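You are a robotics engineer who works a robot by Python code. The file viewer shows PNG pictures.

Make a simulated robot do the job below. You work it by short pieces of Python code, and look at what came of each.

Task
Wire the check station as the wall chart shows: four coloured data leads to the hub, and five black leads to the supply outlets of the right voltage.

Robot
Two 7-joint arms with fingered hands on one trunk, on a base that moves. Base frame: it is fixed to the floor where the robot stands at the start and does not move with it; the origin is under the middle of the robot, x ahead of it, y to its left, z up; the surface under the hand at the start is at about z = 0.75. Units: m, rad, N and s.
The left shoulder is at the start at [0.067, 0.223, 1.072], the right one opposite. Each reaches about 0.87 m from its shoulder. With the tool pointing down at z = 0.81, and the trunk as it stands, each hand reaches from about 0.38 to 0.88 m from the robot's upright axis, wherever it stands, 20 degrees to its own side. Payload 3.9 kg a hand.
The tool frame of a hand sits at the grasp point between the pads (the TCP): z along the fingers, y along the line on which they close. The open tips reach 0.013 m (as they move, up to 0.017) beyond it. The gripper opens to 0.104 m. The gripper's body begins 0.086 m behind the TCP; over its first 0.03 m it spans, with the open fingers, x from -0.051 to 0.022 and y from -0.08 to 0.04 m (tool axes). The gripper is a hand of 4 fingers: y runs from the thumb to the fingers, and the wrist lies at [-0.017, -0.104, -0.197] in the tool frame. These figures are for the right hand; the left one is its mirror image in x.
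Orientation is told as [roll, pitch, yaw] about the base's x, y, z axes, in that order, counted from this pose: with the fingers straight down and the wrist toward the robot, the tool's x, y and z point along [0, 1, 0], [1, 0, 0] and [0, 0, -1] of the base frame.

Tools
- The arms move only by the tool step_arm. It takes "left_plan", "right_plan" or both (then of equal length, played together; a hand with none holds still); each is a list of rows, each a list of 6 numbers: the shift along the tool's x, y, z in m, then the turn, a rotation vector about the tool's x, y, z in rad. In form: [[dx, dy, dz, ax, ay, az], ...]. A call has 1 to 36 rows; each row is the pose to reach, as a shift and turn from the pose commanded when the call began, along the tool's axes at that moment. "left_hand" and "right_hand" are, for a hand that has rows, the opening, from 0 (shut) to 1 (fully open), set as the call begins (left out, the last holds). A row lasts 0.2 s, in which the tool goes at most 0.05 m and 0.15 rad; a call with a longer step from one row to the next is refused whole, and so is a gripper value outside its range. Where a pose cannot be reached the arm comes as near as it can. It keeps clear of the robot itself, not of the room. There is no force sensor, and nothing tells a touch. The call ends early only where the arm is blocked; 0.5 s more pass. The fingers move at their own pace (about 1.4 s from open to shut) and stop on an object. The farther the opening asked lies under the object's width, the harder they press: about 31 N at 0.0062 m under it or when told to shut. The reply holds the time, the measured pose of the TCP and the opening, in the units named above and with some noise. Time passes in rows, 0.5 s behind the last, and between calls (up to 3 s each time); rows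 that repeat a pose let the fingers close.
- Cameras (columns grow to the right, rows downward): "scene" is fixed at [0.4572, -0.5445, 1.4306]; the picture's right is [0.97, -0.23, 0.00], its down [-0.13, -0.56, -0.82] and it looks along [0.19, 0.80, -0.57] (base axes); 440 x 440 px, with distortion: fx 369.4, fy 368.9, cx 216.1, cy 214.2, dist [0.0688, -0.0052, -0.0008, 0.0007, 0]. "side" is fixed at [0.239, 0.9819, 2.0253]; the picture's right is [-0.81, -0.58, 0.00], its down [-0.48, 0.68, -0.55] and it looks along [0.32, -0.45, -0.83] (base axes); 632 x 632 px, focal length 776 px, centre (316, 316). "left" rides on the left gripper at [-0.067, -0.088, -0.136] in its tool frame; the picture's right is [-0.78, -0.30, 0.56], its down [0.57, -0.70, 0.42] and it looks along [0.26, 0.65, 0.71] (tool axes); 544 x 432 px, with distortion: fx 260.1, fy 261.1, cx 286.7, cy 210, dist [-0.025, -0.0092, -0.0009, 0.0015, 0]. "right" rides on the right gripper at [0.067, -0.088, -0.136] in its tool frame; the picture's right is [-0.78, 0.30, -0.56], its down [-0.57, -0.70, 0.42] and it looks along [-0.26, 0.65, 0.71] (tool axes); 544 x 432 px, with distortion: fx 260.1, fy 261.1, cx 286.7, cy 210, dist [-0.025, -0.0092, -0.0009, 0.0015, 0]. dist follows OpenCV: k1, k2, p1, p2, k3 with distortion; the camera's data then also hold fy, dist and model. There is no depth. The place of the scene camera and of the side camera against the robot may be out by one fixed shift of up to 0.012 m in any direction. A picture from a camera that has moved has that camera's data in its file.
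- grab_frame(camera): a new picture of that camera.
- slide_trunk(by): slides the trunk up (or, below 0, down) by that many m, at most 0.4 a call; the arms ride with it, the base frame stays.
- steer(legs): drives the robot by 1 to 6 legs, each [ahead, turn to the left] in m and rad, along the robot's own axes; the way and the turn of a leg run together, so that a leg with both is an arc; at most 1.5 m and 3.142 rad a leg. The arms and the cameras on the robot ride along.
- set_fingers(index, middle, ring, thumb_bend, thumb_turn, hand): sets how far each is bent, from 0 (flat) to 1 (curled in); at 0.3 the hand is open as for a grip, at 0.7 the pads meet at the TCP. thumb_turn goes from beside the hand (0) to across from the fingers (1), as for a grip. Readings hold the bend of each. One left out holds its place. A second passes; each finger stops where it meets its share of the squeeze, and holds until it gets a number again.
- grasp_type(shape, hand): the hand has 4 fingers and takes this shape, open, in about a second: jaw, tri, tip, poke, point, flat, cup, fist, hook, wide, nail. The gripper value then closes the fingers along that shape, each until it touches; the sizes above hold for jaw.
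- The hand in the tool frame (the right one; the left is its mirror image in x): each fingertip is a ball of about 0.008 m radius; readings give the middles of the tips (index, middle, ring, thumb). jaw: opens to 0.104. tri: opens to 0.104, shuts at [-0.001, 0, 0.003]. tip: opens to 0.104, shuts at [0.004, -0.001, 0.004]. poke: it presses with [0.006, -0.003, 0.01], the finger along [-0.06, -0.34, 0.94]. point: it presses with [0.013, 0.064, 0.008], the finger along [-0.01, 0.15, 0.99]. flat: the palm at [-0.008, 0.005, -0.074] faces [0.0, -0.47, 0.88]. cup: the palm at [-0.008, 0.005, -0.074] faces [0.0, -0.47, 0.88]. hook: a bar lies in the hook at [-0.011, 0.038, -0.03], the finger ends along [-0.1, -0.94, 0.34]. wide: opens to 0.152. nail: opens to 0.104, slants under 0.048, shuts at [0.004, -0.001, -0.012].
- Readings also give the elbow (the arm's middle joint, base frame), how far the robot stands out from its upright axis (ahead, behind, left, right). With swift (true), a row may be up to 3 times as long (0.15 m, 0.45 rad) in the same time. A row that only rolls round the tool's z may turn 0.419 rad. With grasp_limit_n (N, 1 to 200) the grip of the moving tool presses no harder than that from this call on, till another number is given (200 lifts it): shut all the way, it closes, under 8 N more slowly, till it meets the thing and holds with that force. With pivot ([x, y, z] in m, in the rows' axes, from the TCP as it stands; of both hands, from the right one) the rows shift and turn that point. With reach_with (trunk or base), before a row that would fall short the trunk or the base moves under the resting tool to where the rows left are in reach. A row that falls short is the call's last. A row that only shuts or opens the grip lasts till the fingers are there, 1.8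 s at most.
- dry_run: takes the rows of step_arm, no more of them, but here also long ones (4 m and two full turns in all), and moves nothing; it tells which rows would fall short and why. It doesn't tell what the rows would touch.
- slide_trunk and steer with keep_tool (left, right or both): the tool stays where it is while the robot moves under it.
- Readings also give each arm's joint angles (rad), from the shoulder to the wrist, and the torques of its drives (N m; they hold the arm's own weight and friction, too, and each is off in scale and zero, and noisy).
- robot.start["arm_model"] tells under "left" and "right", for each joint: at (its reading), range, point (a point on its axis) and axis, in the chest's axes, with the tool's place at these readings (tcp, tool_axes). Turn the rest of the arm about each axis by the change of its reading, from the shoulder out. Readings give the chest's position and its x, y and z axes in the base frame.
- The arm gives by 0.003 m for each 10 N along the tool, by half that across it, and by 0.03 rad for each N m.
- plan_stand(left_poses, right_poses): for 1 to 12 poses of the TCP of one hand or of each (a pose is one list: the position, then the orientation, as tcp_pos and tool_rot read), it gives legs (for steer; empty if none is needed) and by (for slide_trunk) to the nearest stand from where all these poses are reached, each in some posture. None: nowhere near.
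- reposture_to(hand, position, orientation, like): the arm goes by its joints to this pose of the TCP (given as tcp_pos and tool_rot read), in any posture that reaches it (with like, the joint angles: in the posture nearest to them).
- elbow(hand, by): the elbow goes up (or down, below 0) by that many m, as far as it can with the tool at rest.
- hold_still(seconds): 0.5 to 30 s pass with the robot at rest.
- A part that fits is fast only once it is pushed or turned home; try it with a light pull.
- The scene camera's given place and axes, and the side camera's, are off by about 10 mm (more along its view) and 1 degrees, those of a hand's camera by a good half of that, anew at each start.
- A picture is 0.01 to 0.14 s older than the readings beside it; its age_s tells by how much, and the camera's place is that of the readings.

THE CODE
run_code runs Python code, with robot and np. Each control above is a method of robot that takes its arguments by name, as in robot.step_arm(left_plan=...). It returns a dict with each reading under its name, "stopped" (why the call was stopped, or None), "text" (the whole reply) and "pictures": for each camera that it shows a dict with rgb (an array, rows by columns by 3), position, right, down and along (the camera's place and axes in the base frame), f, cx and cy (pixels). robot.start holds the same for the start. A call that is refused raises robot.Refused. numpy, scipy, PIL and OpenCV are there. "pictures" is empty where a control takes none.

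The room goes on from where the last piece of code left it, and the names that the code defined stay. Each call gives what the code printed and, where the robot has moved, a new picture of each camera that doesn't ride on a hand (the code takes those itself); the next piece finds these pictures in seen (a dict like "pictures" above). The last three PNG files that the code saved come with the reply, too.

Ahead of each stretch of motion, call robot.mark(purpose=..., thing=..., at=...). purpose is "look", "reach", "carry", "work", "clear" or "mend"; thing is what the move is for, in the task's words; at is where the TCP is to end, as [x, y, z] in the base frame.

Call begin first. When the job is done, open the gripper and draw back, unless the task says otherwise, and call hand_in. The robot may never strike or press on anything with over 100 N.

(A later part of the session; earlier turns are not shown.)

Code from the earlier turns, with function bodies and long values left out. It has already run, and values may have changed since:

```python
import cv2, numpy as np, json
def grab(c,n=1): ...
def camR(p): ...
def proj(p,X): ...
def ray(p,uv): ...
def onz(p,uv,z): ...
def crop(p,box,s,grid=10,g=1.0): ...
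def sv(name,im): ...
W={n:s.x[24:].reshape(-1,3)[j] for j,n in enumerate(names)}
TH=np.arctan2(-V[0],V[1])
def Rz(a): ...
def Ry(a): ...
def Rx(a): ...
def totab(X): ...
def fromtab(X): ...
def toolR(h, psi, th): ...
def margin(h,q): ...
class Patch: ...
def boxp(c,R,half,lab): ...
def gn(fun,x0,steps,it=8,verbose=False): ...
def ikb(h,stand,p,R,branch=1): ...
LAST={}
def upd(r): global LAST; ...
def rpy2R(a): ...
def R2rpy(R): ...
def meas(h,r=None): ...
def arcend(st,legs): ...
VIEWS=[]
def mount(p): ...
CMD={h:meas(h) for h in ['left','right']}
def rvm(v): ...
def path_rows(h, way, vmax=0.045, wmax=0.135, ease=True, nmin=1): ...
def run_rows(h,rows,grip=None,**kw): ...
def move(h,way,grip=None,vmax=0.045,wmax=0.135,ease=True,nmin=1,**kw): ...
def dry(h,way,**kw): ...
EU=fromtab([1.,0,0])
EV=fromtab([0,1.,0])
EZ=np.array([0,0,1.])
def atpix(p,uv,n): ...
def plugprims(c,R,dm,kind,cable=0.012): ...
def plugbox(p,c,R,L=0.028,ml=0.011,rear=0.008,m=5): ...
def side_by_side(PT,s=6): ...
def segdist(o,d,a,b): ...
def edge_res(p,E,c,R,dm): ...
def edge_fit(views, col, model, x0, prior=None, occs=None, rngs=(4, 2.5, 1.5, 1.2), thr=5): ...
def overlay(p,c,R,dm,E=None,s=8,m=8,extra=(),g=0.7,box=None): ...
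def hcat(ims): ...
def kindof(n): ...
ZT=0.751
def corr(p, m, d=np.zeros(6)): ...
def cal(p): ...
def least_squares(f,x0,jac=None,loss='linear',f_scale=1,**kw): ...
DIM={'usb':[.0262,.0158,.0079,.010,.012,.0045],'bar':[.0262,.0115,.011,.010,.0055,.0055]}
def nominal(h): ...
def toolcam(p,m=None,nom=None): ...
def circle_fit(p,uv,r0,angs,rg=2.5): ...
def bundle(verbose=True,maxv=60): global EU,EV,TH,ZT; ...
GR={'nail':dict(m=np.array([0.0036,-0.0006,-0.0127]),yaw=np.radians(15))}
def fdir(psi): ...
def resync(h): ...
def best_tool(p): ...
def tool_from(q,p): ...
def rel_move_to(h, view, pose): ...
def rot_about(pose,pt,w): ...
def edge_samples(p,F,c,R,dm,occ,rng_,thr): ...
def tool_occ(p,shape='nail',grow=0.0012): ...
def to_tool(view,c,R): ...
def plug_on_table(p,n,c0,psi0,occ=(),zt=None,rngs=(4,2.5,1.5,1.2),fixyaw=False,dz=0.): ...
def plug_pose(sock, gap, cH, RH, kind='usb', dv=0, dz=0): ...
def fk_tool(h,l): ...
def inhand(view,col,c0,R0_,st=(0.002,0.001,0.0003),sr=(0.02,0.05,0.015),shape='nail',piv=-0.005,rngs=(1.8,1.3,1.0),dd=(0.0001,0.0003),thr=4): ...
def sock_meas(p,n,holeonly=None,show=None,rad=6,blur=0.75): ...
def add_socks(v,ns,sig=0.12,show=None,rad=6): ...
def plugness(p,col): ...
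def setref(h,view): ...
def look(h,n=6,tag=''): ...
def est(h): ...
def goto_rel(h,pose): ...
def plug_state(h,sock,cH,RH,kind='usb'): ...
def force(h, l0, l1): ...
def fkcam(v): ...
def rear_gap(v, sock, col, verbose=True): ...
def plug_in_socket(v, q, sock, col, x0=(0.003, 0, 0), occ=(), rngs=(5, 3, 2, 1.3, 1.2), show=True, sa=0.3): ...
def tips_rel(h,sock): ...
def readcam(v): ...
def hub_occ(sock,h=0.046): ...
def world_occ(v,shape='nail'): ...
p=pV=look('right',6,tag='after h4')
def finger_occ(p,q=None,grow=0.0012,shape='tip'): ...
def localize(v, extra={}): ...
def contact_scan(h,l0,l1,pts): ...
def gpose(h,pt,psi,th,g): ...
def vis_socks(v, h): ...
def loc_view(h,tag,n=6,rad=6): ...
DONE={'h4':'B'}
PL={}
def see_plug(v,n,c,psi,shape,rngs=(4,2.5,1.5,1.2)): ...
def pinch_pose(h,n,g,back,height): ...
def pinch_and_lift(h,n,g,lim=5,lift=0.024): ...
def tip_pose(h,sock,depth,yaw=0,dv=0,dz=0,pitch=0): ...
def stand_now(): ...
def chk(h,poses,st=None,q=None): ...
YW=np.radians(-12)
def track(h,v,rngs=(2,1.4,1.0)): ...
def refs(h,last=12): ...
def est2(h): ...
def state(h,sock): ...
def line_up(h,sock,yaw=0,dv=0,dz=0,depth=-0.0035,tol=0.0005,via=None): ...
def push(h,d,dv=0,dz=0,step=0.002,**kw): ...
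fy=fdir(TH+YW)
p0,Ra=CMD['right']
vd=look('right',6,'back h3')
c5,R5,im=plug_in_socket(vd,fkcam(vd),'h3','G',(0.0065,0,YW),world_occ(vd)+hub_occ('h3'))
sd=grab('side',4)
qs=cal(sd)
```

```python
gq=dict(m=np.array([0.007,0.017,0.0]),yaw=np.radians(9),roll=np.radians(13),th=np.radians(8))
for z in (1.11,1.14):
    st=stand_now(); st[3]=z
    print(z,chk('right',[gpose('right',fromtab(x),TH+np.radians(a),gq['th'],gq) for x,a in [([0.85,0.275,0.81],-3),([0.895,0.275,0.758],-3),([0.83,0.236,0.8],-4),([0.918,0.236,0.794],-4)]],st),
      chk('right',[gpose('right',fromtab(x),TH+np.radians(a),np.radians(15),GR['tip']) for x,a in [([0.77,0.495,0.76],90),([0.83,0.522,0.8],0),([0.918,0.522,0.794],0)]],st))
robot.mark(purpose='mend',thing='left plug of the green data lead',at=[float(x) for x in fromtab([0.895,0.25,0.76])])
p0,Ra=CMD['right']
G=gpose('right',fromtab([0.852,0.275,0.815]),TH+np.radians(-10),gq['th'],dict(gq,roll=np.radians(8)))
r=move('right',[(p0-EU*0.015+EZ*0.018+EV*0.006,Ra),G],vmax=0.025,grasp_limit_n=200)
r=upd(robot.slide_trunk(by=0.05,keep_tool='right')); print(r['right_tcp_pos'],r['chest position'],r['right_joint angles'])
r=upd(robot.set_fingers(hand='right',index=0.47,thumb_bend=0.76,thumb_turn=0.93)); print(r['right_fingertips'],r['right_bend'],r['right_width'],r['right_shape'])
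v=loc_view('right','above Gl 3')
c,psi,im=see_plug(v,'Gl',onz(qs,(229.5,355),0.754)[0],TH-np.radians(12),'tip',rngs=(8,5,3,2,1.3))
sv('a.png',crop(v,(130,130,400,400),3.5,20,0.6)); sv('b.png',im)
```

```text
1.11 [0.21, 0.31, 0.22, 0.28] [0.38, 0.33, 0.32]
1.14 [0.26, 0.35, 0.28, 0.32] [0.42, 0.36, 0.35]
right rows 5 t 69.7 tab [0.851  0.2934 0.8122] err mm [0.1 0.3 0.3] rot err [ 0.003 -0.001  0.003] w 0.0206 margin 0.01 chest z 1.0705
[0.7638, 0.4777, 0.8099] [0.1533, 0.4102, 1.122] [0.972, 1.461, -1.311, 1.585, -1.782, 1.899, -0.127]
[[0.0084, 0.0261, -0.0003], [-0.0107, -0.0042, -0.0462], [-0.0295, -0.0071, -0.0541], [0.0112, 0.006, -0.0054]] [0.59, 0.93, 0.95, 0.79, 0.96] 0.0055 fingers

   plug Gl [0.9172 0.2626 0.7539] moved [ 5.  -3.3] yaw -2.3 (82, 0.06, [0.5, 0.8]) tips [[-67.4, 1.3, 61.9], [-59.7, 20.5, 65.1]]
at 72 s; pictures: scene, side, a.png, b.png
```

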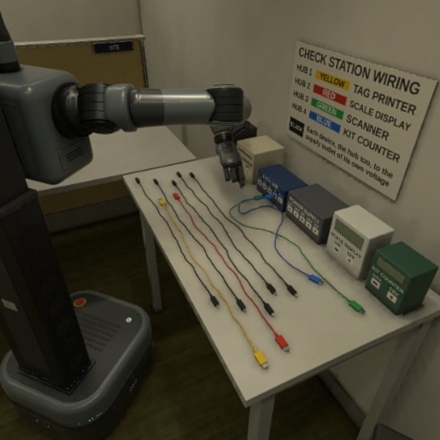

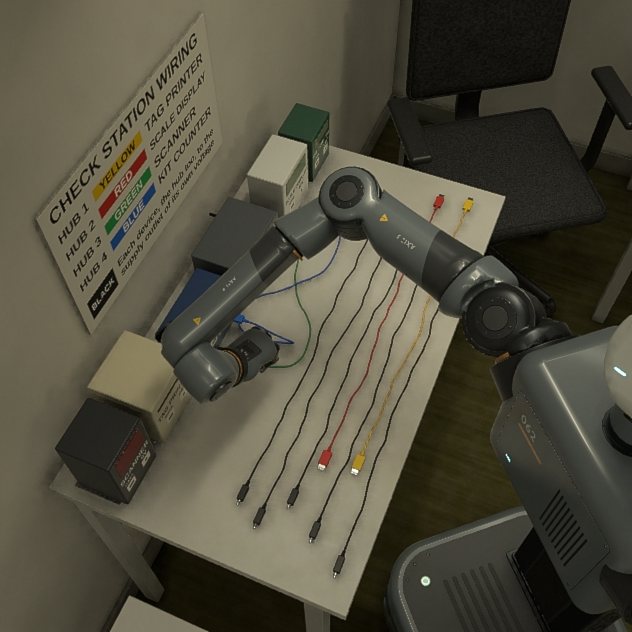

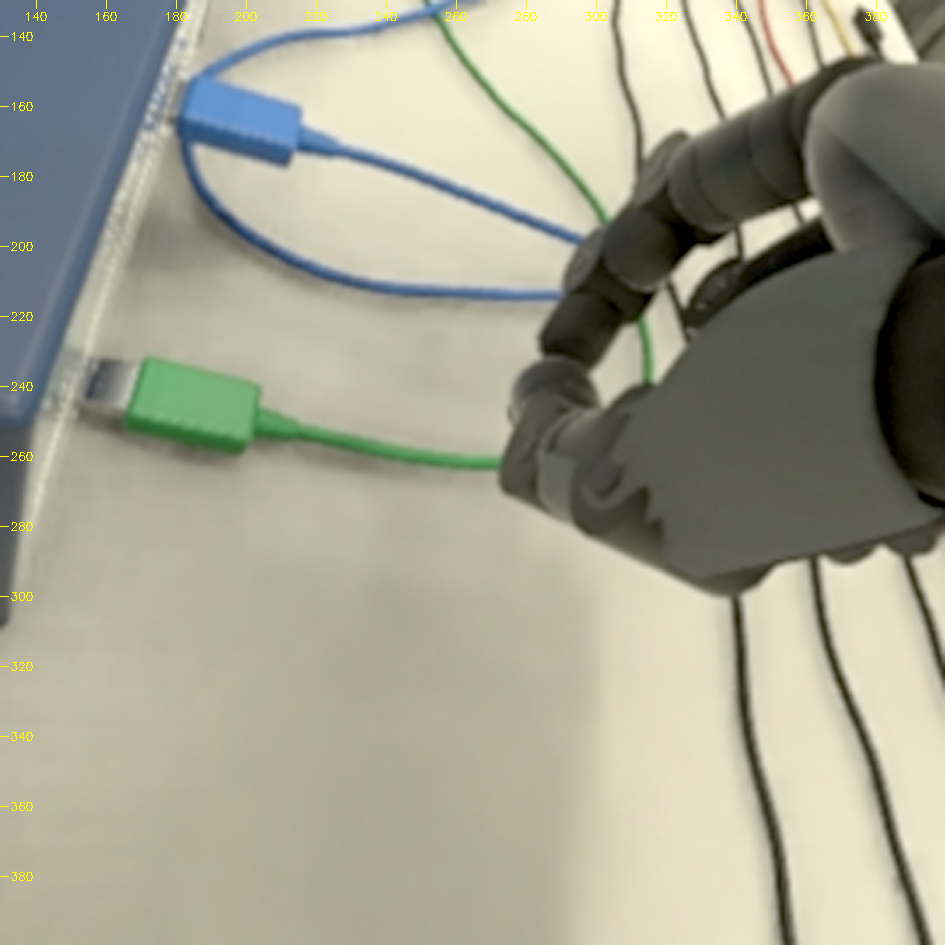

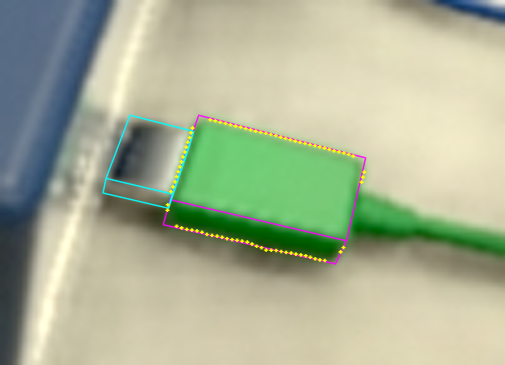

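```python
v2=grab('right',6); tc=toolcam(v)
print(proj(tc,v['tips'][[0,3]]),np.abs(v2['flt']-v['flt'])[150:300,260:380].mean(),np.abs(v2['flt']-v['flt'])[150:300,100:220].mean())
print(LAST['text'][:200]); print(LAST['clock'])
sv('a.png',hcat([crop(x,(255,160,365,300),5,10,0.5) for x in (v,v2)]))
```

```text
[[293.50998993 227.26370079]
 [286.50534308 244.36225611]] 0.5897068 0.5981883
clock: 72.3
left_tcp_pos: [-0.0211, 0.9909, 1.0532]
left_tool_rot: [0.0, 0.001, 0.957]
left_width: 0.1037
left_shape: jaw
left_bend: [0.3, 0.3, 0.3, 0.3, 0.98]
left_fingertips: [[-0.0119, 0.0588, 0.00
72.3
at 72 s; pictures: a.png
```

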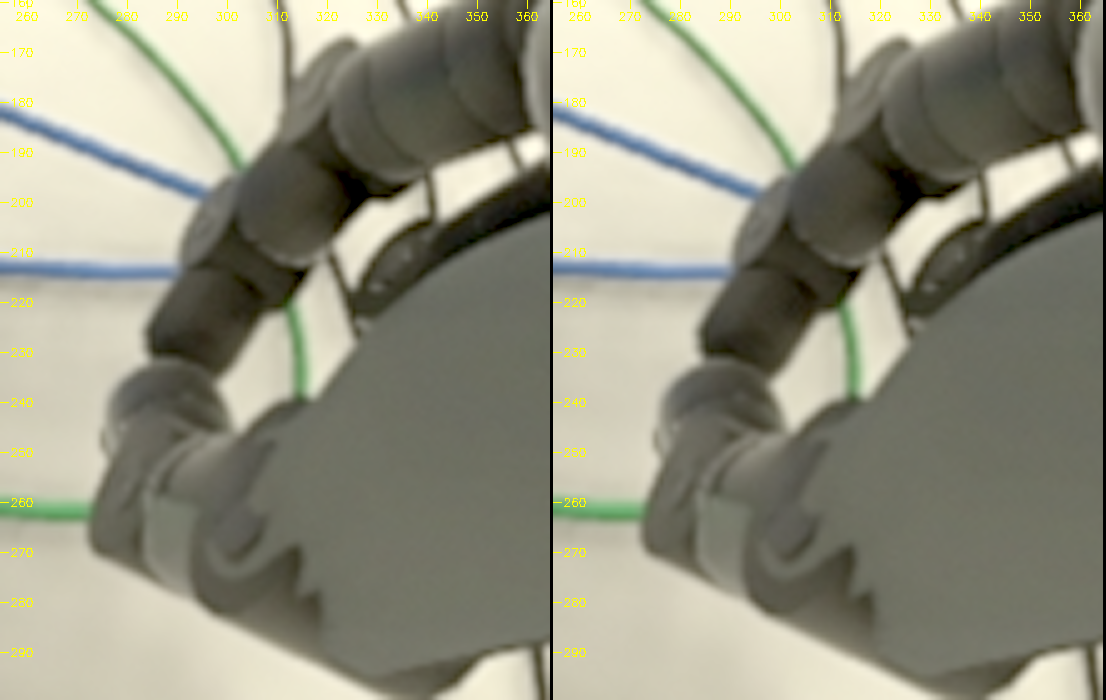

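```python
r=upd(robot.set_fingers(hand='right',index=0.44)); print(r['right_fingertips'],r['right_bend'],r['right_width'],r['clock'])
v=look('right',6,'fingers')
sv('a.png',crop(v,(255,160,365,300),5,10,0.5))
```

```text
[[0.0109, 0.0413, 0.0041], [-0.0107, -0.0042, -0.0462], [-0.0295, -0.0071, -0.0541], [0.0102, 0.0027, -0.0011]] [0.44, 0.93, 0.95, 0.77, 0.96] 0.0243 73.2
at 73 s; pictures: scene, side, a.png
```

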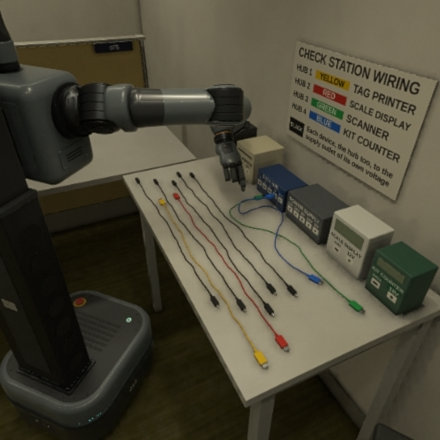

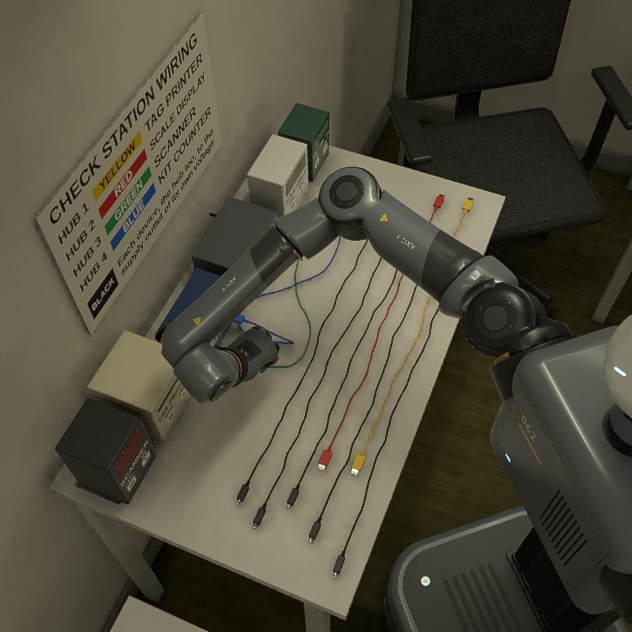

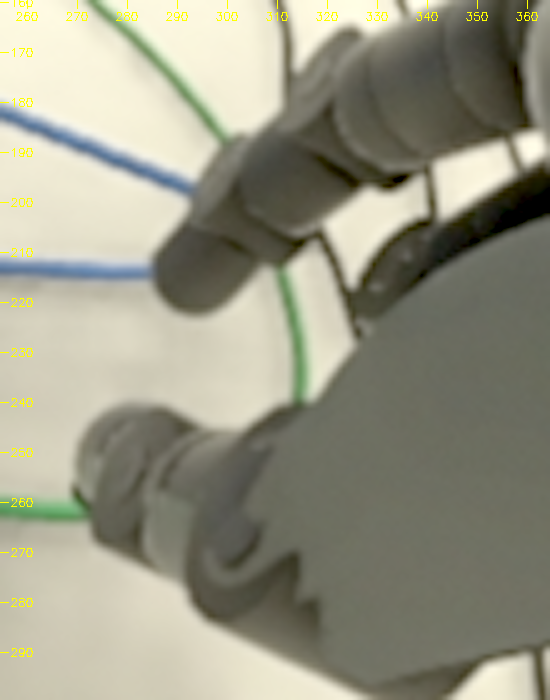

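```python
def landmark(v,sock,occ=(),sig=0.25,rngs=(4,2.5,1.5,1.2)):
    col=DONE[sock]; dm=DIM[kindof(col)]; q=cal(v); c0=W[sock]-EU*(0.0003+dm[0]/2); A=camR(q)[:2].T
    model=lambda x,i:(c0+A@x[:2],Rz(TH+x[4]),[dm[0]+x[2],dm[1]+x[3]]+dm[2:])
    x,Es,rs=edge_fit([q],col,model,np.r_[0,0,0.0004,0.0004,0],prior=lambda x:(x-np.r_[0,0,0.0004,0.0004,0])/[0.005,0.005,0.0003,0.0005,0.02],occs=[list(occ)],rngs=rngs)
    W['L'+sock]=c0; uv=proj(q,model(x,0)[0])[0]; print('   landmark',sock,np.round(uv-proj(q,c0)[0],1),rs); v['obs']['L'+sock]=(uv,sig); return overlay(q,*model(x,0),Es[0],4,8)
GR['up']=dict(m=np.array([0.0105,0.0197,0.0012]),yaw=np.radians(0.5),roll=np.radians(7.7),th=np.radians(6),press=0.0075,shape='tip')
g=GR['up']; BACK=0.0088
v=VIEWS[-2]; landmark(v,'h4'); localize(v); c,psi,im=see_plug(v,'Gl',*PL['Gl'],'tip')
robot.mark(purpose='mend',thing='left plug of the green data lead',at=[float(x) for x in pinch_pose('right','Gl',g,BACK,g['press'])[0]])
G=pinch_pose('right','Gl',g,BACK,0.02)
r=move('right',[(G[0]+EZ*0.02-EU*0.008,G[1]),G],vmax=0.02); print(r['right_fingertips'],r['right_joint angles'])
v=look('right',6,'pre Gl 3'); localize(v); l0=LAST
sv('a.png',crop(v,(170,130,400,330),4,20,0.6))
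```

```text
landmark h4 [2.9 0.2] [(70, 0.08)]
   loc above Gl 3 [ 1.7  0.5 -0.4  0.1 -0.9  0.5] px 0.2
   plug Gl [0.9192 0.2631 0.7539] moved [2.1 0.6] yaw -2.3 (82, 0.06, [0.5, 0.7]) tips [[-67.5, 1.0, 61.4], [-59.8, 20.2, 64.6]]
right rows 5 t 74.6 tab [0.9004 0.2834 0.7677] err mm [ 1.   0.7 -0.8] rot err [0.004 0.001 0.004] w 0.0246 margin 0.25 chest z 1.1216
[[0.0109, 0.0413, 0.0041], [-0.0107, -0.0042, -0.0462], [-0.0295, -0.0071, -0.0541], [0.0102, 0.0027, -0.0011]] [0.958, 1.395, -1.361, 1.452, -1.96, 1.759, -0.449]
at 75 s; pictures: scene, side, a.png
```

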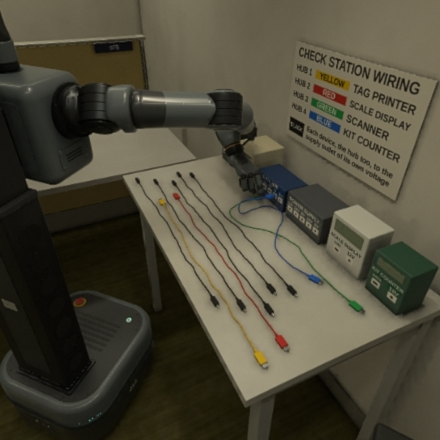

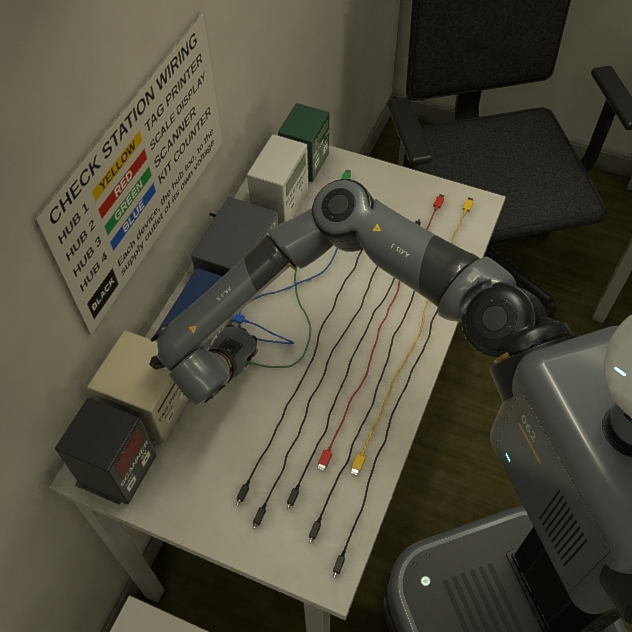

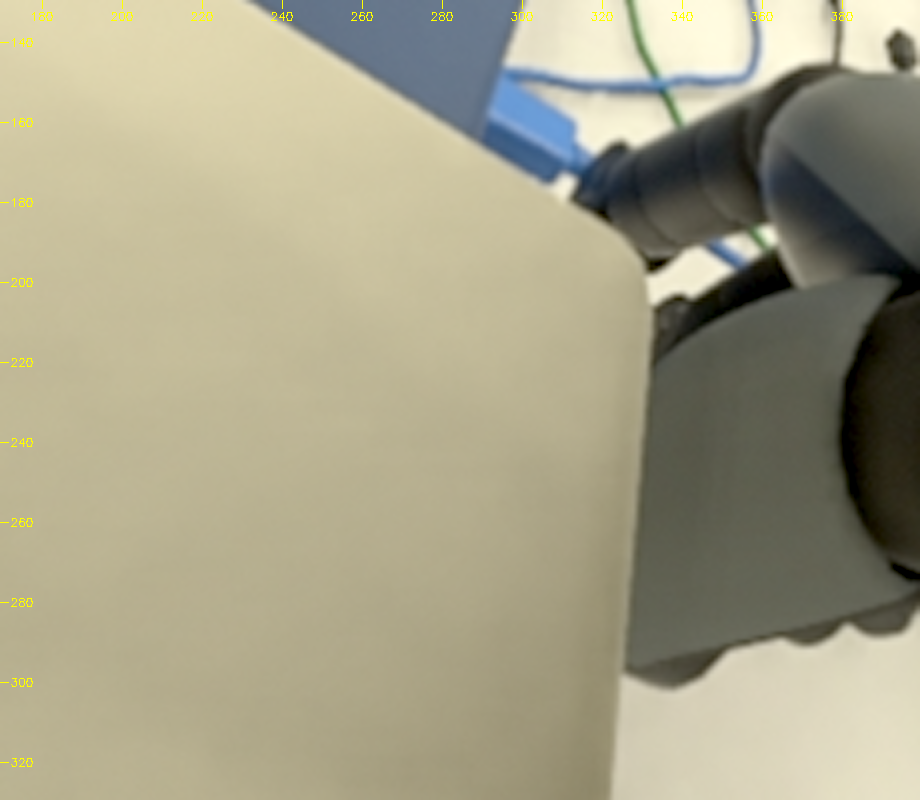

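```python
vv=[x for x in VIEWS if x['tag']=='above Gl 3'][0]
def draw_world(q,box,s,segs,g=0.6):
    im=crop(q,box,s,10,g); T=lambda uv:tuple(int(a) for a in np.round(((np.array(uv)-box[:2]+0.5)*s-0.5)*8))
    for a,b,col in segs:
        uv=proj(q,np.linspace(a,b,8))
        for i in range(7): cv2.line(im,T(uv[i]),T(uv[i+1]),col,1,cv2.LINE_AA,3)
    return im
def plate_segs(n,col=(255,0,0)):
    c=W[n]; P=[c+EV*a*0.012+EZ*b*0.009 for a,b in((-1,-1),(1,-1),(1,1),(-1,1))]; return [(P[i],P[(i+1)%4],col) for i in range(4)]
segs=plate_segs('h4')+plate_segs('h2')+[(W['h1']+EZ*(ZT-W['h1'][2])+EV*0.02,W['hP']+EZ*(ZT-W['h1'][2]),(0,255,0))]
sv('a.png',hcat([crop(vv,(135,135,225,270),6,10,0.6),draw_world(cal(vv),(135,135,225,270),6,segs)]))
```

```text
at 75 s; pictures: a.png
```

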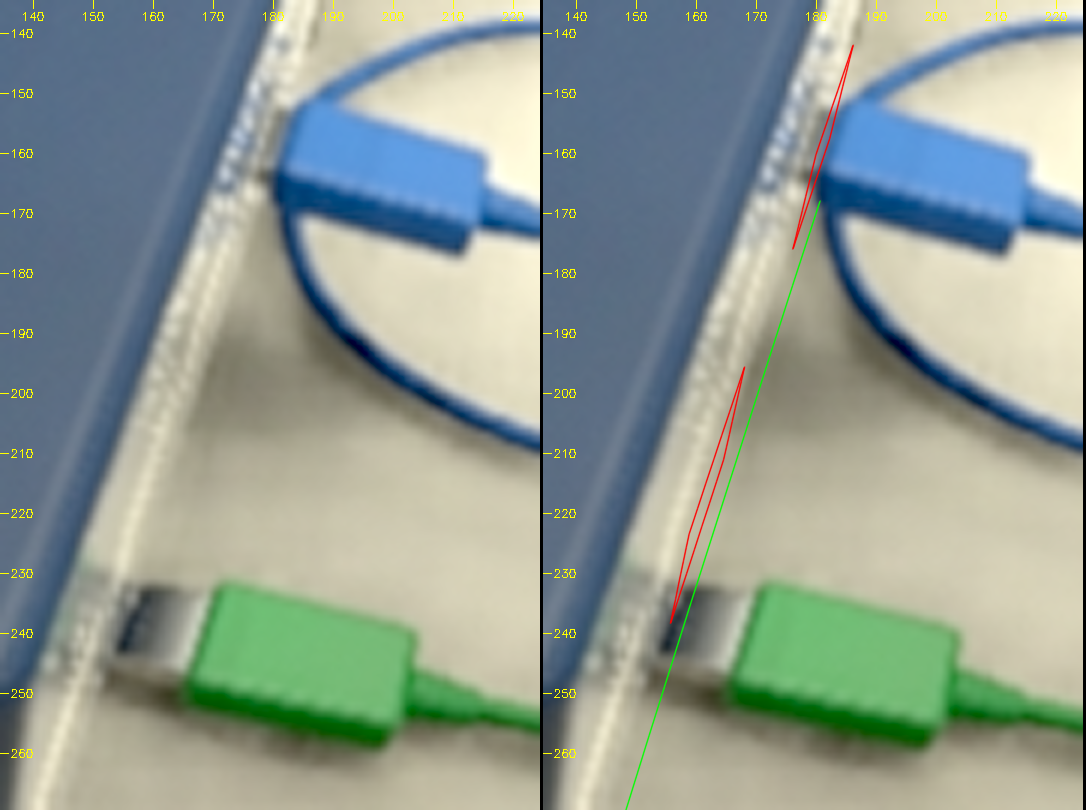

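```python
del vv['obs']['Lh4']; localize(vv)
v3=[x for x in VIEWS if x['tag']=='pre h3'][0]
def plug_segs(sock,gap,kind='usb',col=(255,255,0)):
    dm=DIM[kind]; c=W[sock]-EU*gap; P=[c+EV*a*dm[1]/2+EZ*b*dm[2]/2 for a,b in((-1,-1),(1,-1),(1,1),(-1,1))]; Q=[p-EU*dm[0] for p in P]
    return [(P[1],P[2],col),(P[2],P[3],col),(Q[1],Q[2],col),(Q[2],Q[3],col),(P[1],Q[1],col),(P[3],Q[3],col)]
ims=[]
for x,box,s in ((v3,(78,172,160,226),7),(pV,(198,168,252,212),9),(vv,(165,142,225,184),8)):
    ims.append(np.vstack([crop(x,box,s,10,0.7),draw_world(cal(x),box,s,plate_segs('h4')+plug_segs('h4',0),0.7)]))
sv('a.png',hcat(ims))
```

```text
at 75 s; pictures: a.png
```

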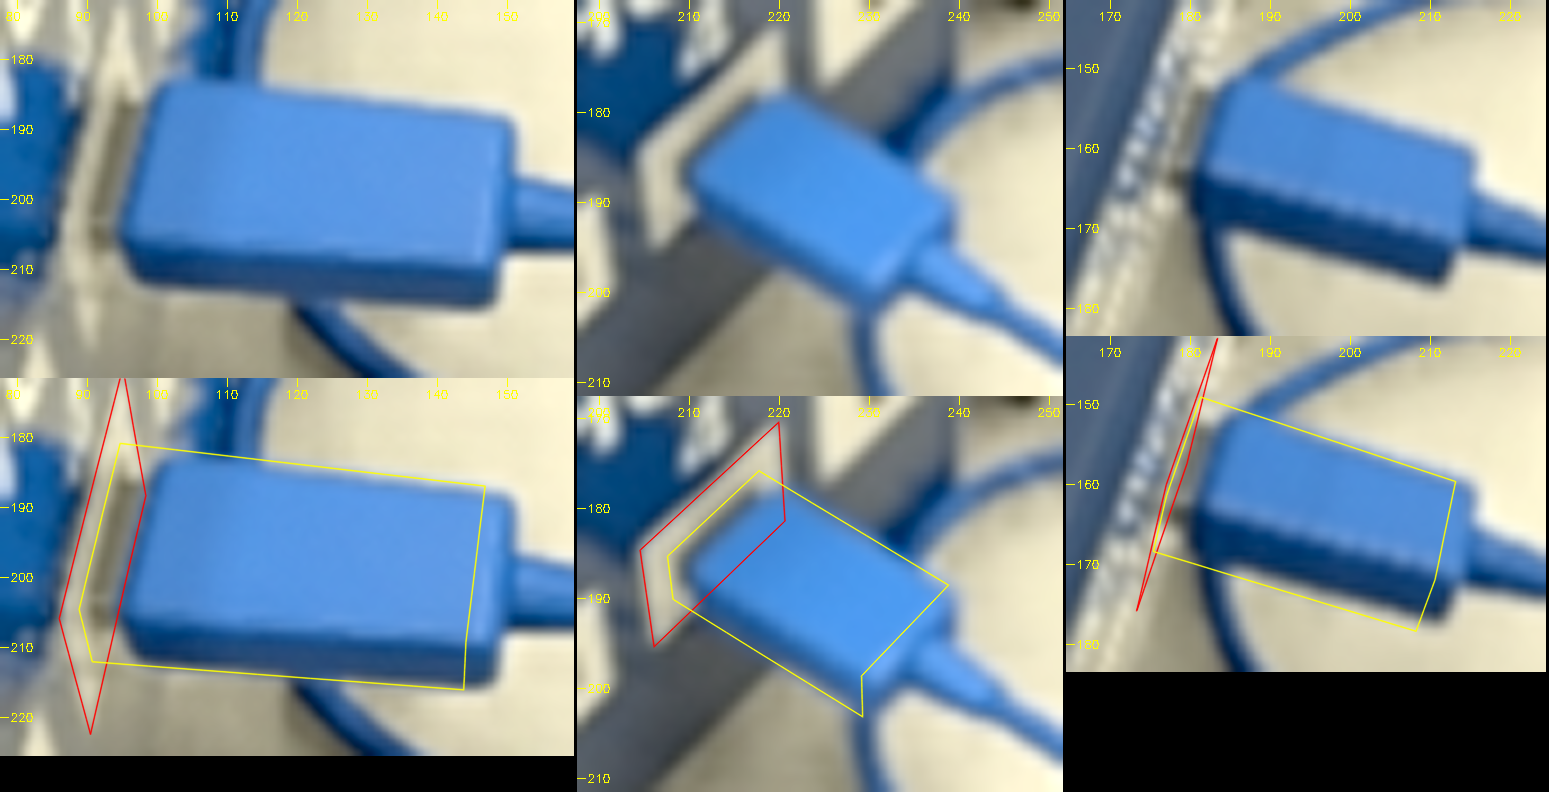

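```python
c,psi,im=see_plug(vv,'Gl',*PL['Gl'],'tip'); setref('right',VIEWS[-1])
G=pinch_pose('right','Gl',g,BACK,g['press'])
r=move('right',[G],vmax=0.006); print(r['right_fingertips'])
contact_scan('right',l0,LAST,dict(index=[0.011,0.041,0.012],thumb=[0.01,0.003,0.008],camera=[0.07,-0.09,-0.125]))
tp,tR=est('right'); print('tips in plug frame',np.round((tp+np.array(r['right_fingertips'])[[0,3]]@tR.T-c)@Rz(psi)*1e3,1).tolist())
```

```text
plug Gl [0.9171 0.2626 0.7539] moved [-2.1 -0.6] yaw -2.3 (82, 0.06, [0.5, 0.8]) tips [[-67.4, 1.3, 61.9], [-59.6, 20.5, 65.1]]
right rows 4 t 75.9 tab [0.8999 0.2846 0.7571] err mm [0.8 1.8 2.5] rot err [ 0.001 -0.002  0.005] w 0.0239 margin 0.27 chest z 1.1217
[[0.0109, 0.0413, 0.0041], [-0.0107, -0.0042, -0.0462], [-0.0295, -0.0071, -0.0541], [0.0102, 0.0029, -0.002]]
dt [-2.39 -1.83 -2.01  0.28  0.5  -0.21 -0.07]
index [1.6 1.3 5.1] [3.8] | vertical only 4.5 25.8
thumb [1.5 0.8 5.4] [3.2] | vertical only 5.5 17.7
camera [1.8 0.3 3.9] [21.5] | vertical only 4.8 23.6
tips in plug frame [[-8.5, -20.8, 5.6], [-9.6, 18.1, 6.4]]
at 76 s; pictures: scene, side
```

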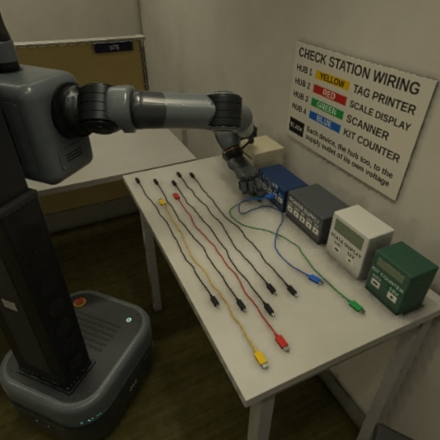

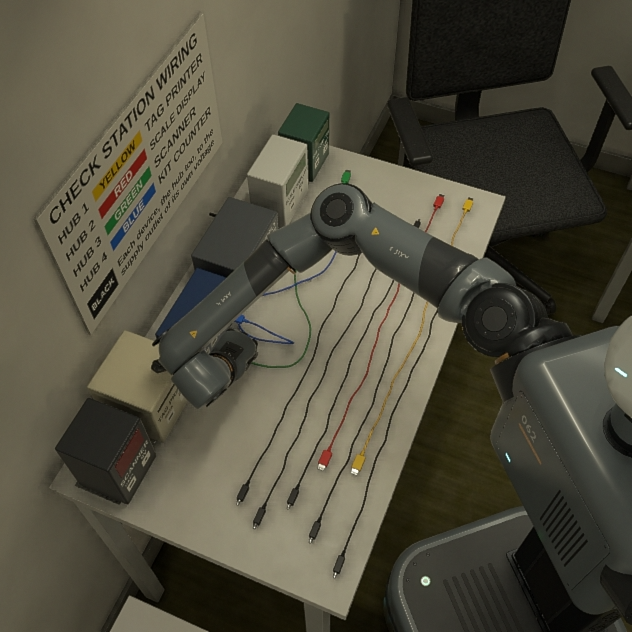

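```python
r=upd(robot.set_fingers(hand='right',index=0.54)); print(r['right_fingertips'],r['right_bend'],r['right_width'],force('right',l0,LAST))
tp,tR=est('right'); T=np.array(r['right_fingertips'])[[0,3]]; Tw=tp+T@tR.T; print('tips in plug frame',np.round((Tw-c)@Rz(psi)*1e3,1).tolist())
lat=((Tw-c)@Rz(psi))[:,1].mean()-0.0003
cw=c+Rz(psi)[:,1]*lat; cT,RT=tR.T@(cw-tp),tR.T@Rz(psi); lp=LAST
robot.mark(purpose='carry',thing='left plug of the green data lead to hub socket 3',at=[float(x) for x in W['h3']-0.03*EU])
p0,Ra=CMD['right']
r=move('right',[(p0+EZ*0.012-EU*0.004,Ra),(p0+EZ*0.03-EU*0.04-EV*0.01,Ra)],vmax=0.009); print(r['right_fingertips'],r['right_width'])
v=look('right',6,'lift Gl 3'); localize(v)
tc=toolcam(v)
sv('a.png',hcat([crop(v,(215,180,335,290),6,10,0.6),overlay(tc,cT,RT,DIM['usb'],None,6,box=(215,180,335,290),g=0.6)]))
```

```text
[[0.0087, 0.0274, 0.004], [-0.0107, -0.0042, -0.0462], [-0.0295, -0.0071, -0.0541], [0.0101, 0.0007, -0.0007]] [0.54, 0.93, 0.95, 0.78, 0.96] 0.0136 [ 0.8 -2.1 10.6]
tips in plug frame [[-10.8, -9.8, 5.4], [-9.6, 17.3, 6.5]]
right rows 8 t 79.1 tab [0.8582 0.2723 0.7841] err mm [-0.8 -0.4 -0.5] rot err [ 0.002 -0.002  0.006] w 0.0072 margin 0.22 chest z 1.1215
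[[0.0089, 0.026, 0.004], [-0.0107, -0.0042, -0.0462], [-0.0295, -0.0071, -0.0541], [0.0094, 0.0054, -0.0011]] 0.0072
at 79 s; pictures: scene, side, a.png
```

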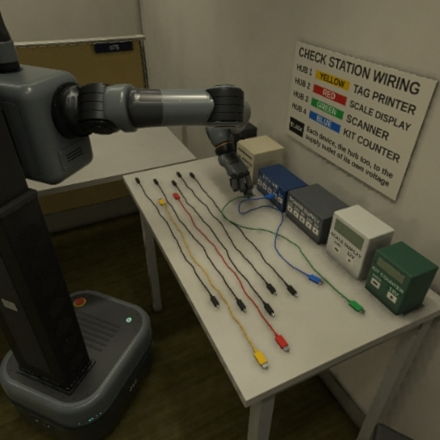

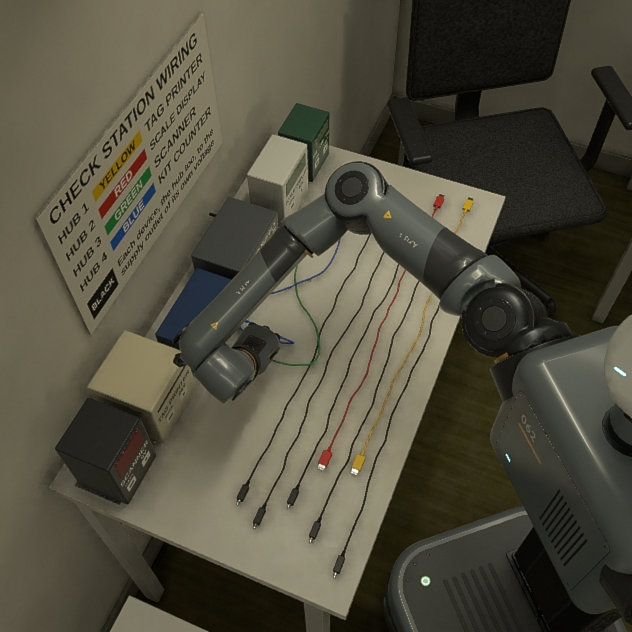

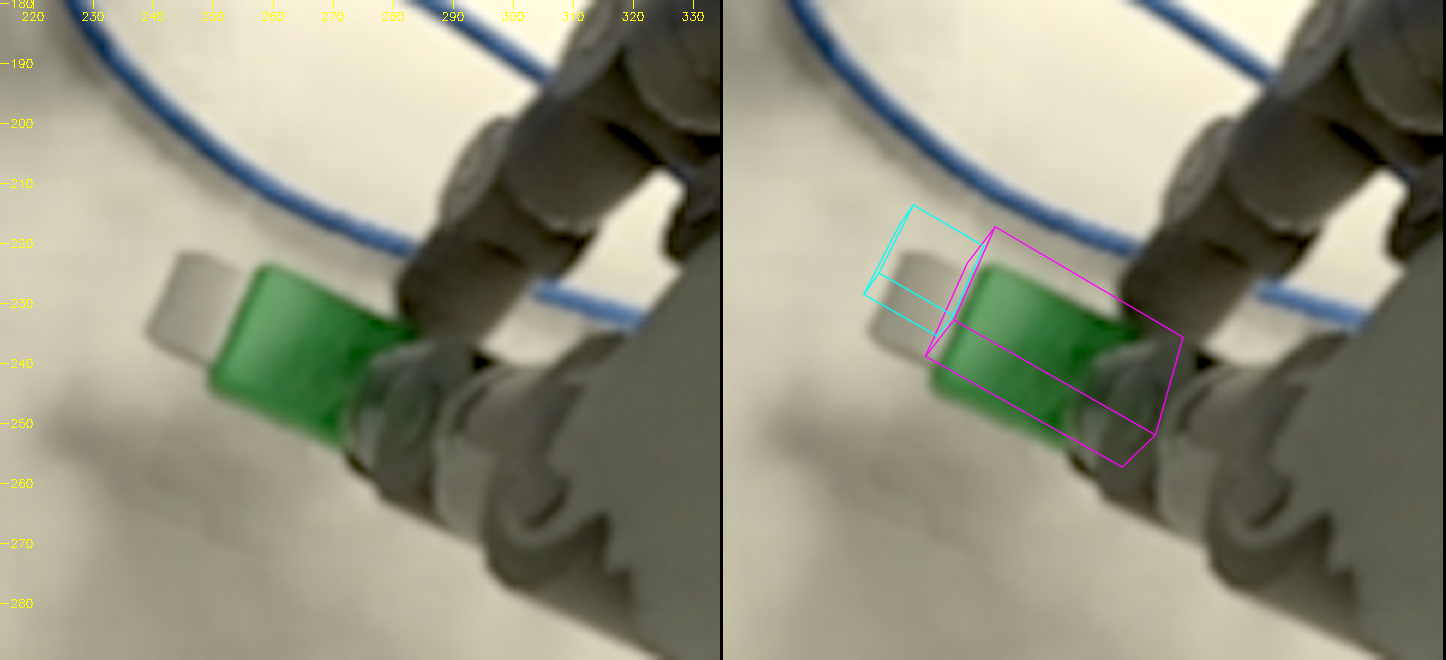

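```python
robot.mark(purpose='mend',thing='left plug of the green data lead',at=[float(x) for x in fromtab([0.85,0.29,0.765])])
tp,tR=est('right'); m=tp+tR@np.array([0.009,0.016,0.0015]); tg=fromtab([0.852,0.275,ZT+0.0165])
p0,Ra=CMD['right']; Rn=Rz(np.radians(12))@Ra; pn=p0+(tg-m)+(Ra-Rn)@np.array([0.009,0.016,0.0015])
r=move('right',[(pn,Rn)],vmax=0.01)
g=GR['nail']
G=goto_rel('right',gpose('right',fromtab([0.845,0.28,ZT+0.05]),TH+np.radians(8),g['th'],g))
r=move('right',[(pn+EZ*0.002,Rn),(pn+EZ*0.006,Rn),G],grip=0.25,vmax=0.008); print(r['right_fingertips'],r['right_bend'],r['right_shape'])
v=loc_view('right','above Gl 4')
sv('a.png',crop(v,(100,100,400,400),3,20,0.6))
tc=toolcam(v)
for nm,uv,x in [('index DIP',(296,213),0.0187),('index PIP',(316,186),0.0215),('thumb IP',(281,318),0.009)]:
    d=ray(tc,uv)[0]; print(nm,np.round(tc['position']+d*(x-tc['position'][0])/d[0],4))
```

```text
right rows 5 t 80.4 tab [0.8401 0.2902 0.7656] err mm [ 0.1  0.1 -0.3] rot err [ 0.001 -0.     0.006] w 0.0072 margin 0.27 chest z 1.1215
right rows 5 t 81.9 tab [0.8416 0.2779 0.7876] err mm [ 0.3 -0.5  0.4] rot err [0.005 0.001 0.003] w 0.0337 margin 0.31 chest z 1.1215
[[0.0088, 0.0215, -0.0116], [-0.0112, -0.0033, -0.046], [-0.0295, -0.0071, -0.0541], [0.0002, -0.0249, -0.0132]] [0.71, 0.93, 0.95, 0.43, 1.0] nail
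h1 [-3.8 -1. ] r0.13 c0.89 | h2 [-3.3 -0.9] r0.11 c0.89 | h3 [-2.4 -1.7] r0.12 c0.82 | hP(x) [-0.9 -3.5] r0.15 c0.88 | p1 [-1.4 -1.7] r0.06 c0.81
   loc above Gl 4 [-1.3 -1.3 -1.1  0.7  0.7  0.1] px 0.35
index DIP [ 0.0187  0.0214 -0.0194]
index PIP [ 0.0215  0.0302 -0.0407]
thumb IP [ 0.009  -0.0468 -0.025 ]
at 82 s; pictures: scene, side, a.png
```

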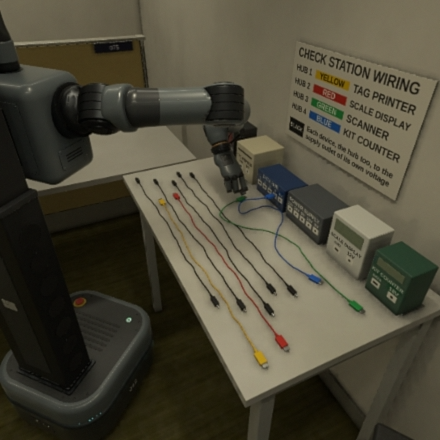

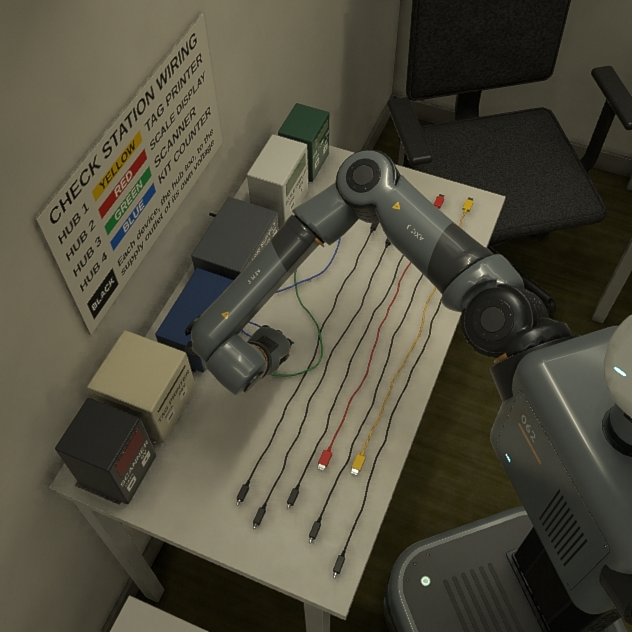

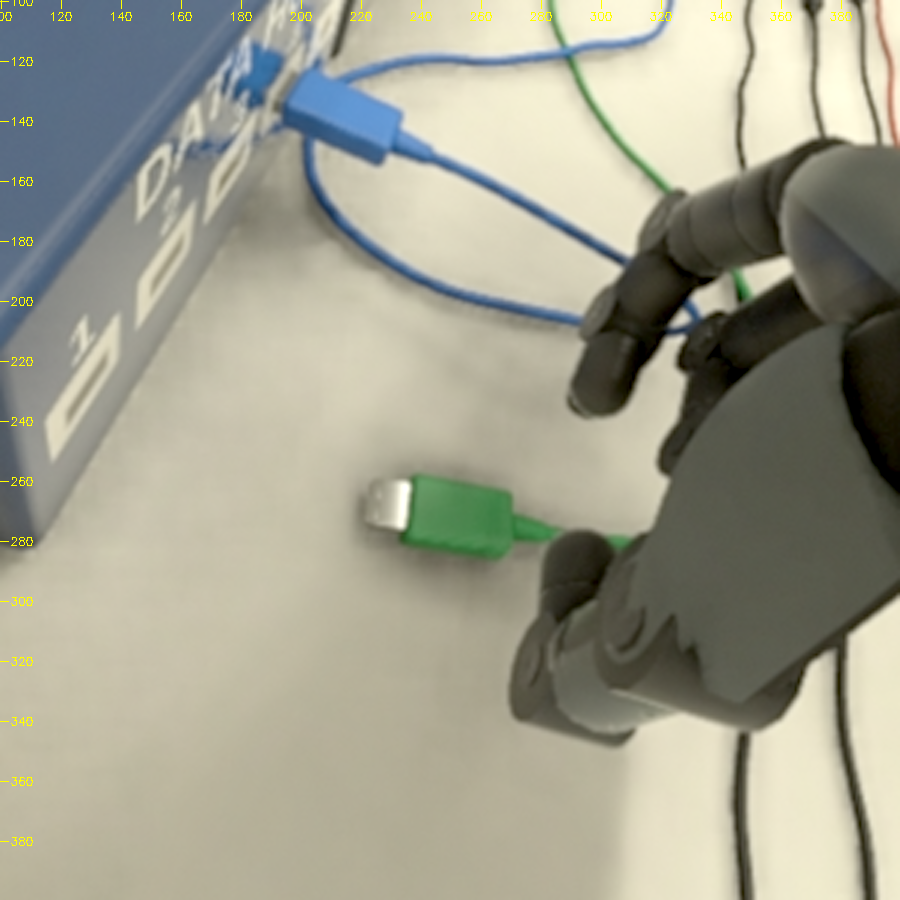

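```python
def clearance(depth,yaw,pitch,roll,back=0.0095,nb=0.0293,alpha=15,g=GR['nail']):
    Rp=Rz(np.radians(yaw))@Ry(np.radians(pitch))@Rx(np.radians(roll)); c=np.array([0.001,0,0])+Rp@np.array([depth-0.001-0.0233,0,0])
    Rt=rvm([-g['roll'],0,0])@toolR('right',0,g['th'])@Rz(g['yaw']); a=np.radians(alpha)
    B=np.array([-back,-0.0143,0.0043]); D=B+Rt@np.array([0.1*np.cos(a),np.cos(a),-np.sin(a)])*0.016; P=D+Rt@np.array([0.06,0.6,-0.8])*0.022
    lo=np.array([-nb,-0.039,-0.004]); hi=np.array([0,-0.023,0.004]); out=[]
    for A_,B_,r_ in((B,D,0.0074),(D,P,0.0083)):
        X=c+np.linspace(A_,B_,20)@Rp.T; out.append(np.linalg.norm(X-np.clip(X,lo,hi),axis=1).min()-r_)
    return min(out)*1e3
print('last try',round(clearance(0.004,-12,0,0),1))
for back in (0.0095,0.0112):
  for yaw,pitch,roll in [(0,0,0),(-12,0,0),(-8,0,-4),(0,8,-4),(-4,6,-3),(-6,6,-3),(-8,6,-3),(-8,4,-3),(-6,8,-4),(-10,8,-4)]:
    print(back,(yaw,pitch,roll),[round(clearance(d,yaw,pitch,roll,back),1) for d in (0.004,0.0055,0.0072,0.0102)])
```

```text
last try 1.4
0.0095 (0, 0, 0) [np.float64(-4.3), np.float64(-4.6), np.float64(-4.6), np.float64(-4.6)]
0.0095 (-12, 0, 0) [np.float64(1.4), np.float64(0.1), np.float64(-1.2), np.float64(-3.0)]
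0.0095 (-8, 0, -4) [np.float64(0.6), np.float64(-0.4), np.float64(-1.1), np.float64(-1.6)]
0.0095 (0, 8, -4) [np.float64(1.0), np.float64(0.8), np.float64(0.6), np.float64(0.2)]
0.0095 (-4, 6, -3) [np.float64(0.6), np.float64(0.2), np.float64(0.0), np.float64(-0.3)]
0.0095 (-6, 6, -3) [np.float64(1.3), np.float64(0.7), np.float64(0.4), np.float64(-0.0)]
0.0095 (-8, 6, -3) [np.float64(2.0), np.float64(1.3), np.float64(0.8), np.float64(0.3)]
0.0095 (-8, 4, -3) [np.float64(1.4), np.float64(0.6), np.float64(-0.0), np.float64(-0.5)]
0.0095 (-6, 8, -4) [np.float64(2.5), np.float64(2.0), np.float64(1.7), np.float64(1.2)]
0.0095 (-10, 8, -4) [np.float64(3.9), np.float64(3.2), np.float64(2.5), np.float64(1.9)]
0.0112 (0, 0, 0) [np.float64(-3.3), np.float64(-4.2), np.float64(-4.6), np.float64(-4.6)]
0.0112 (-12, 0, 0) [np.float64(2.9), np.float64(1.6), np.float64(0.1), np.float64(-2.1)]
0.0112 (-8, 0, -4) [np.float64(1.8), np.float64(0.7), np.float64(-0.4), np.float64(-1.5)]
0.0112 (0, 8, -4) [np.float64(1.3), np.float64(1.0), np.float64(0.8), np.float64(0.4)]
0.0112 (-4, 6, -3) [np.float64(1.4), np.float64(0.7), np.float64(0.2), np.float64(-0.1)]
0.0112 (-6, 6, -3) [np.float64(2.2), np.float64(1.4), np.float64(0.7), np.float64(0.2)]
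0.0112 (-8, 6, -3) [np.float64(3.0), np.float64(2.1), np.float64(1.3), np.float64(0.6)]
0.0112 (-8, 4, -3) [np.float64(2.4), np.float64(1.5), np.float64(0.6), np.float64(-0.3)]
0.0112 (-6, 8, -4) [np.float64(3.2), np.float64(2.5), np.float64(2.0), np.float64(1.5)]
0.0112 (-10, 8, -4) [np.float64(4.8), np.float64(4.0), np.float64(3.2), np.float64(2.2)]
at 82 s; pictures: none, as the robot has not moved
```

```python
DIM['usb']=[.0266,.0161,.008,.0101,.012,.0045]
c,psi,im=see_plug(v,'Gl',onz(cal(v),(252,271),0.754)[0],TH+np.radians(20),'nail',rngs=(6,4,2.5,1.5,1.2))
def loc_auto(h,tag,n=6):
    v=look(h,n,tag); add_socks(v,vis_socks(v,h)); localize(v); return v
def set_down(h,n,g,back,grip,pre=0.017,nmin=1,via=[],purpose='reach',thing=''):
    robot.mark(purpose=purpose,thing=thing,at=[float(x) for x in pinch_pose(h,n,g,back,g['press'])[0]])
    move(h,via+[pinch_pose(h,n,g,back,pre)],grip=grip,nmin=nmin,vmax=0.035)
    v=loc_auto(h,'pre '+n); c,psi,im1=see_plug(v,n,*PL[n],g['shape'],rngs=(6,4,2.5,1.5,1.2)); l0=LAST
    return im1,l0
def touch_down(h,n,g,back,l0):
    move(h,[pinch_pose(h,n,g,back,g['press'])],vmax=0.006); print('   force',force(h,l0,LAST))
    v=loc_auto(h,'down '+n,4); c,psi,im2=see_plug(v,n,*PL[n],g['shape']); return im2
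BACK=0.0098
im1,l0=set_down('right','Gl',g,BACK,0.235,purpose='mend',thing='left plug of the green data lead')
im2=touch_down('right','Gl',g,BACK,l0)
sv('a.png',hcat([im,im1,im2]))
```

```text
plug Gl [0.8589 0.2795 0.7539] moved [-0.3  0.7] yaw 9.9 (77, 0.08, [0.6, 0.7]) tips [[-17.7, -20.7, 45.7], [-11.4, 26.1, 45.7]]
right rows 3 t 83.0 tab [0.8461 0.2774 0.7533] err mm [-0.8  2.2 -1.2] rot err [ 0.006 -0.006 -0.   ] w 0.0244 margin 0.37 chest z 1.1215
h1 [0.9 0.3] r0.11 c0.95 | h2 [0.6 0.4] r0.10 c0.95 | h3(x) [ 0.8 -0.2] r0.15 c0.88 | hP(x) [ 1.2 -1.3] r0.17 c0.84 | p1 [ 0.6 -0.3] r0.08 c0.85 | p2 [ 0.5 -0.2] r0.06 c0.88
   loc pre Gl [ 0.4 -0.2  0.   1.8  0.2  0. ] px 0.23
   plug Gl [0.8588 0.2797 0.7539] moved [-0.   0.2] yaw 9.2 (57, 0.17, [0.5, 0.6]) tips [[-11.5, -22.1, 12.2], [-8.3, 18.4, 12.8]]
right rows 4 t 84.3 tab [0.8476 0.2767 0.7463] err mm [0.1 1.8 2.2] rot err [0.004 0.    0.001] w 0.0245 margin 0.38 chest z 1.1216
   force [0.  1.  2.5]
h1(x) [-2.5  0.1] r0.13 c0.91 | h2 [-2.  0.] r0.11 c0.93 | h3(x) [-1.3 -0.7] r0.19 c0.84 | hP(x) [-0.1 -2.4] r0.20 c0.80 | p1 [-0.5 -0.9] r0.07 c0.83
   loc down Gl [-0.2 -1.4 -0.6  1.1 -0.  -0.2] px 0.1
   plug Gl [0.859  0.2794 0.7539] moved [ 0.2 -0.3] yaw 9.6 (45, 0.09, [0.4, 0.7]) tips [[-11.4, -22.7, 3.4], [-7.5, 17.7, 4.0]]
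at 84 s; pictures: scene, side, a.png
```

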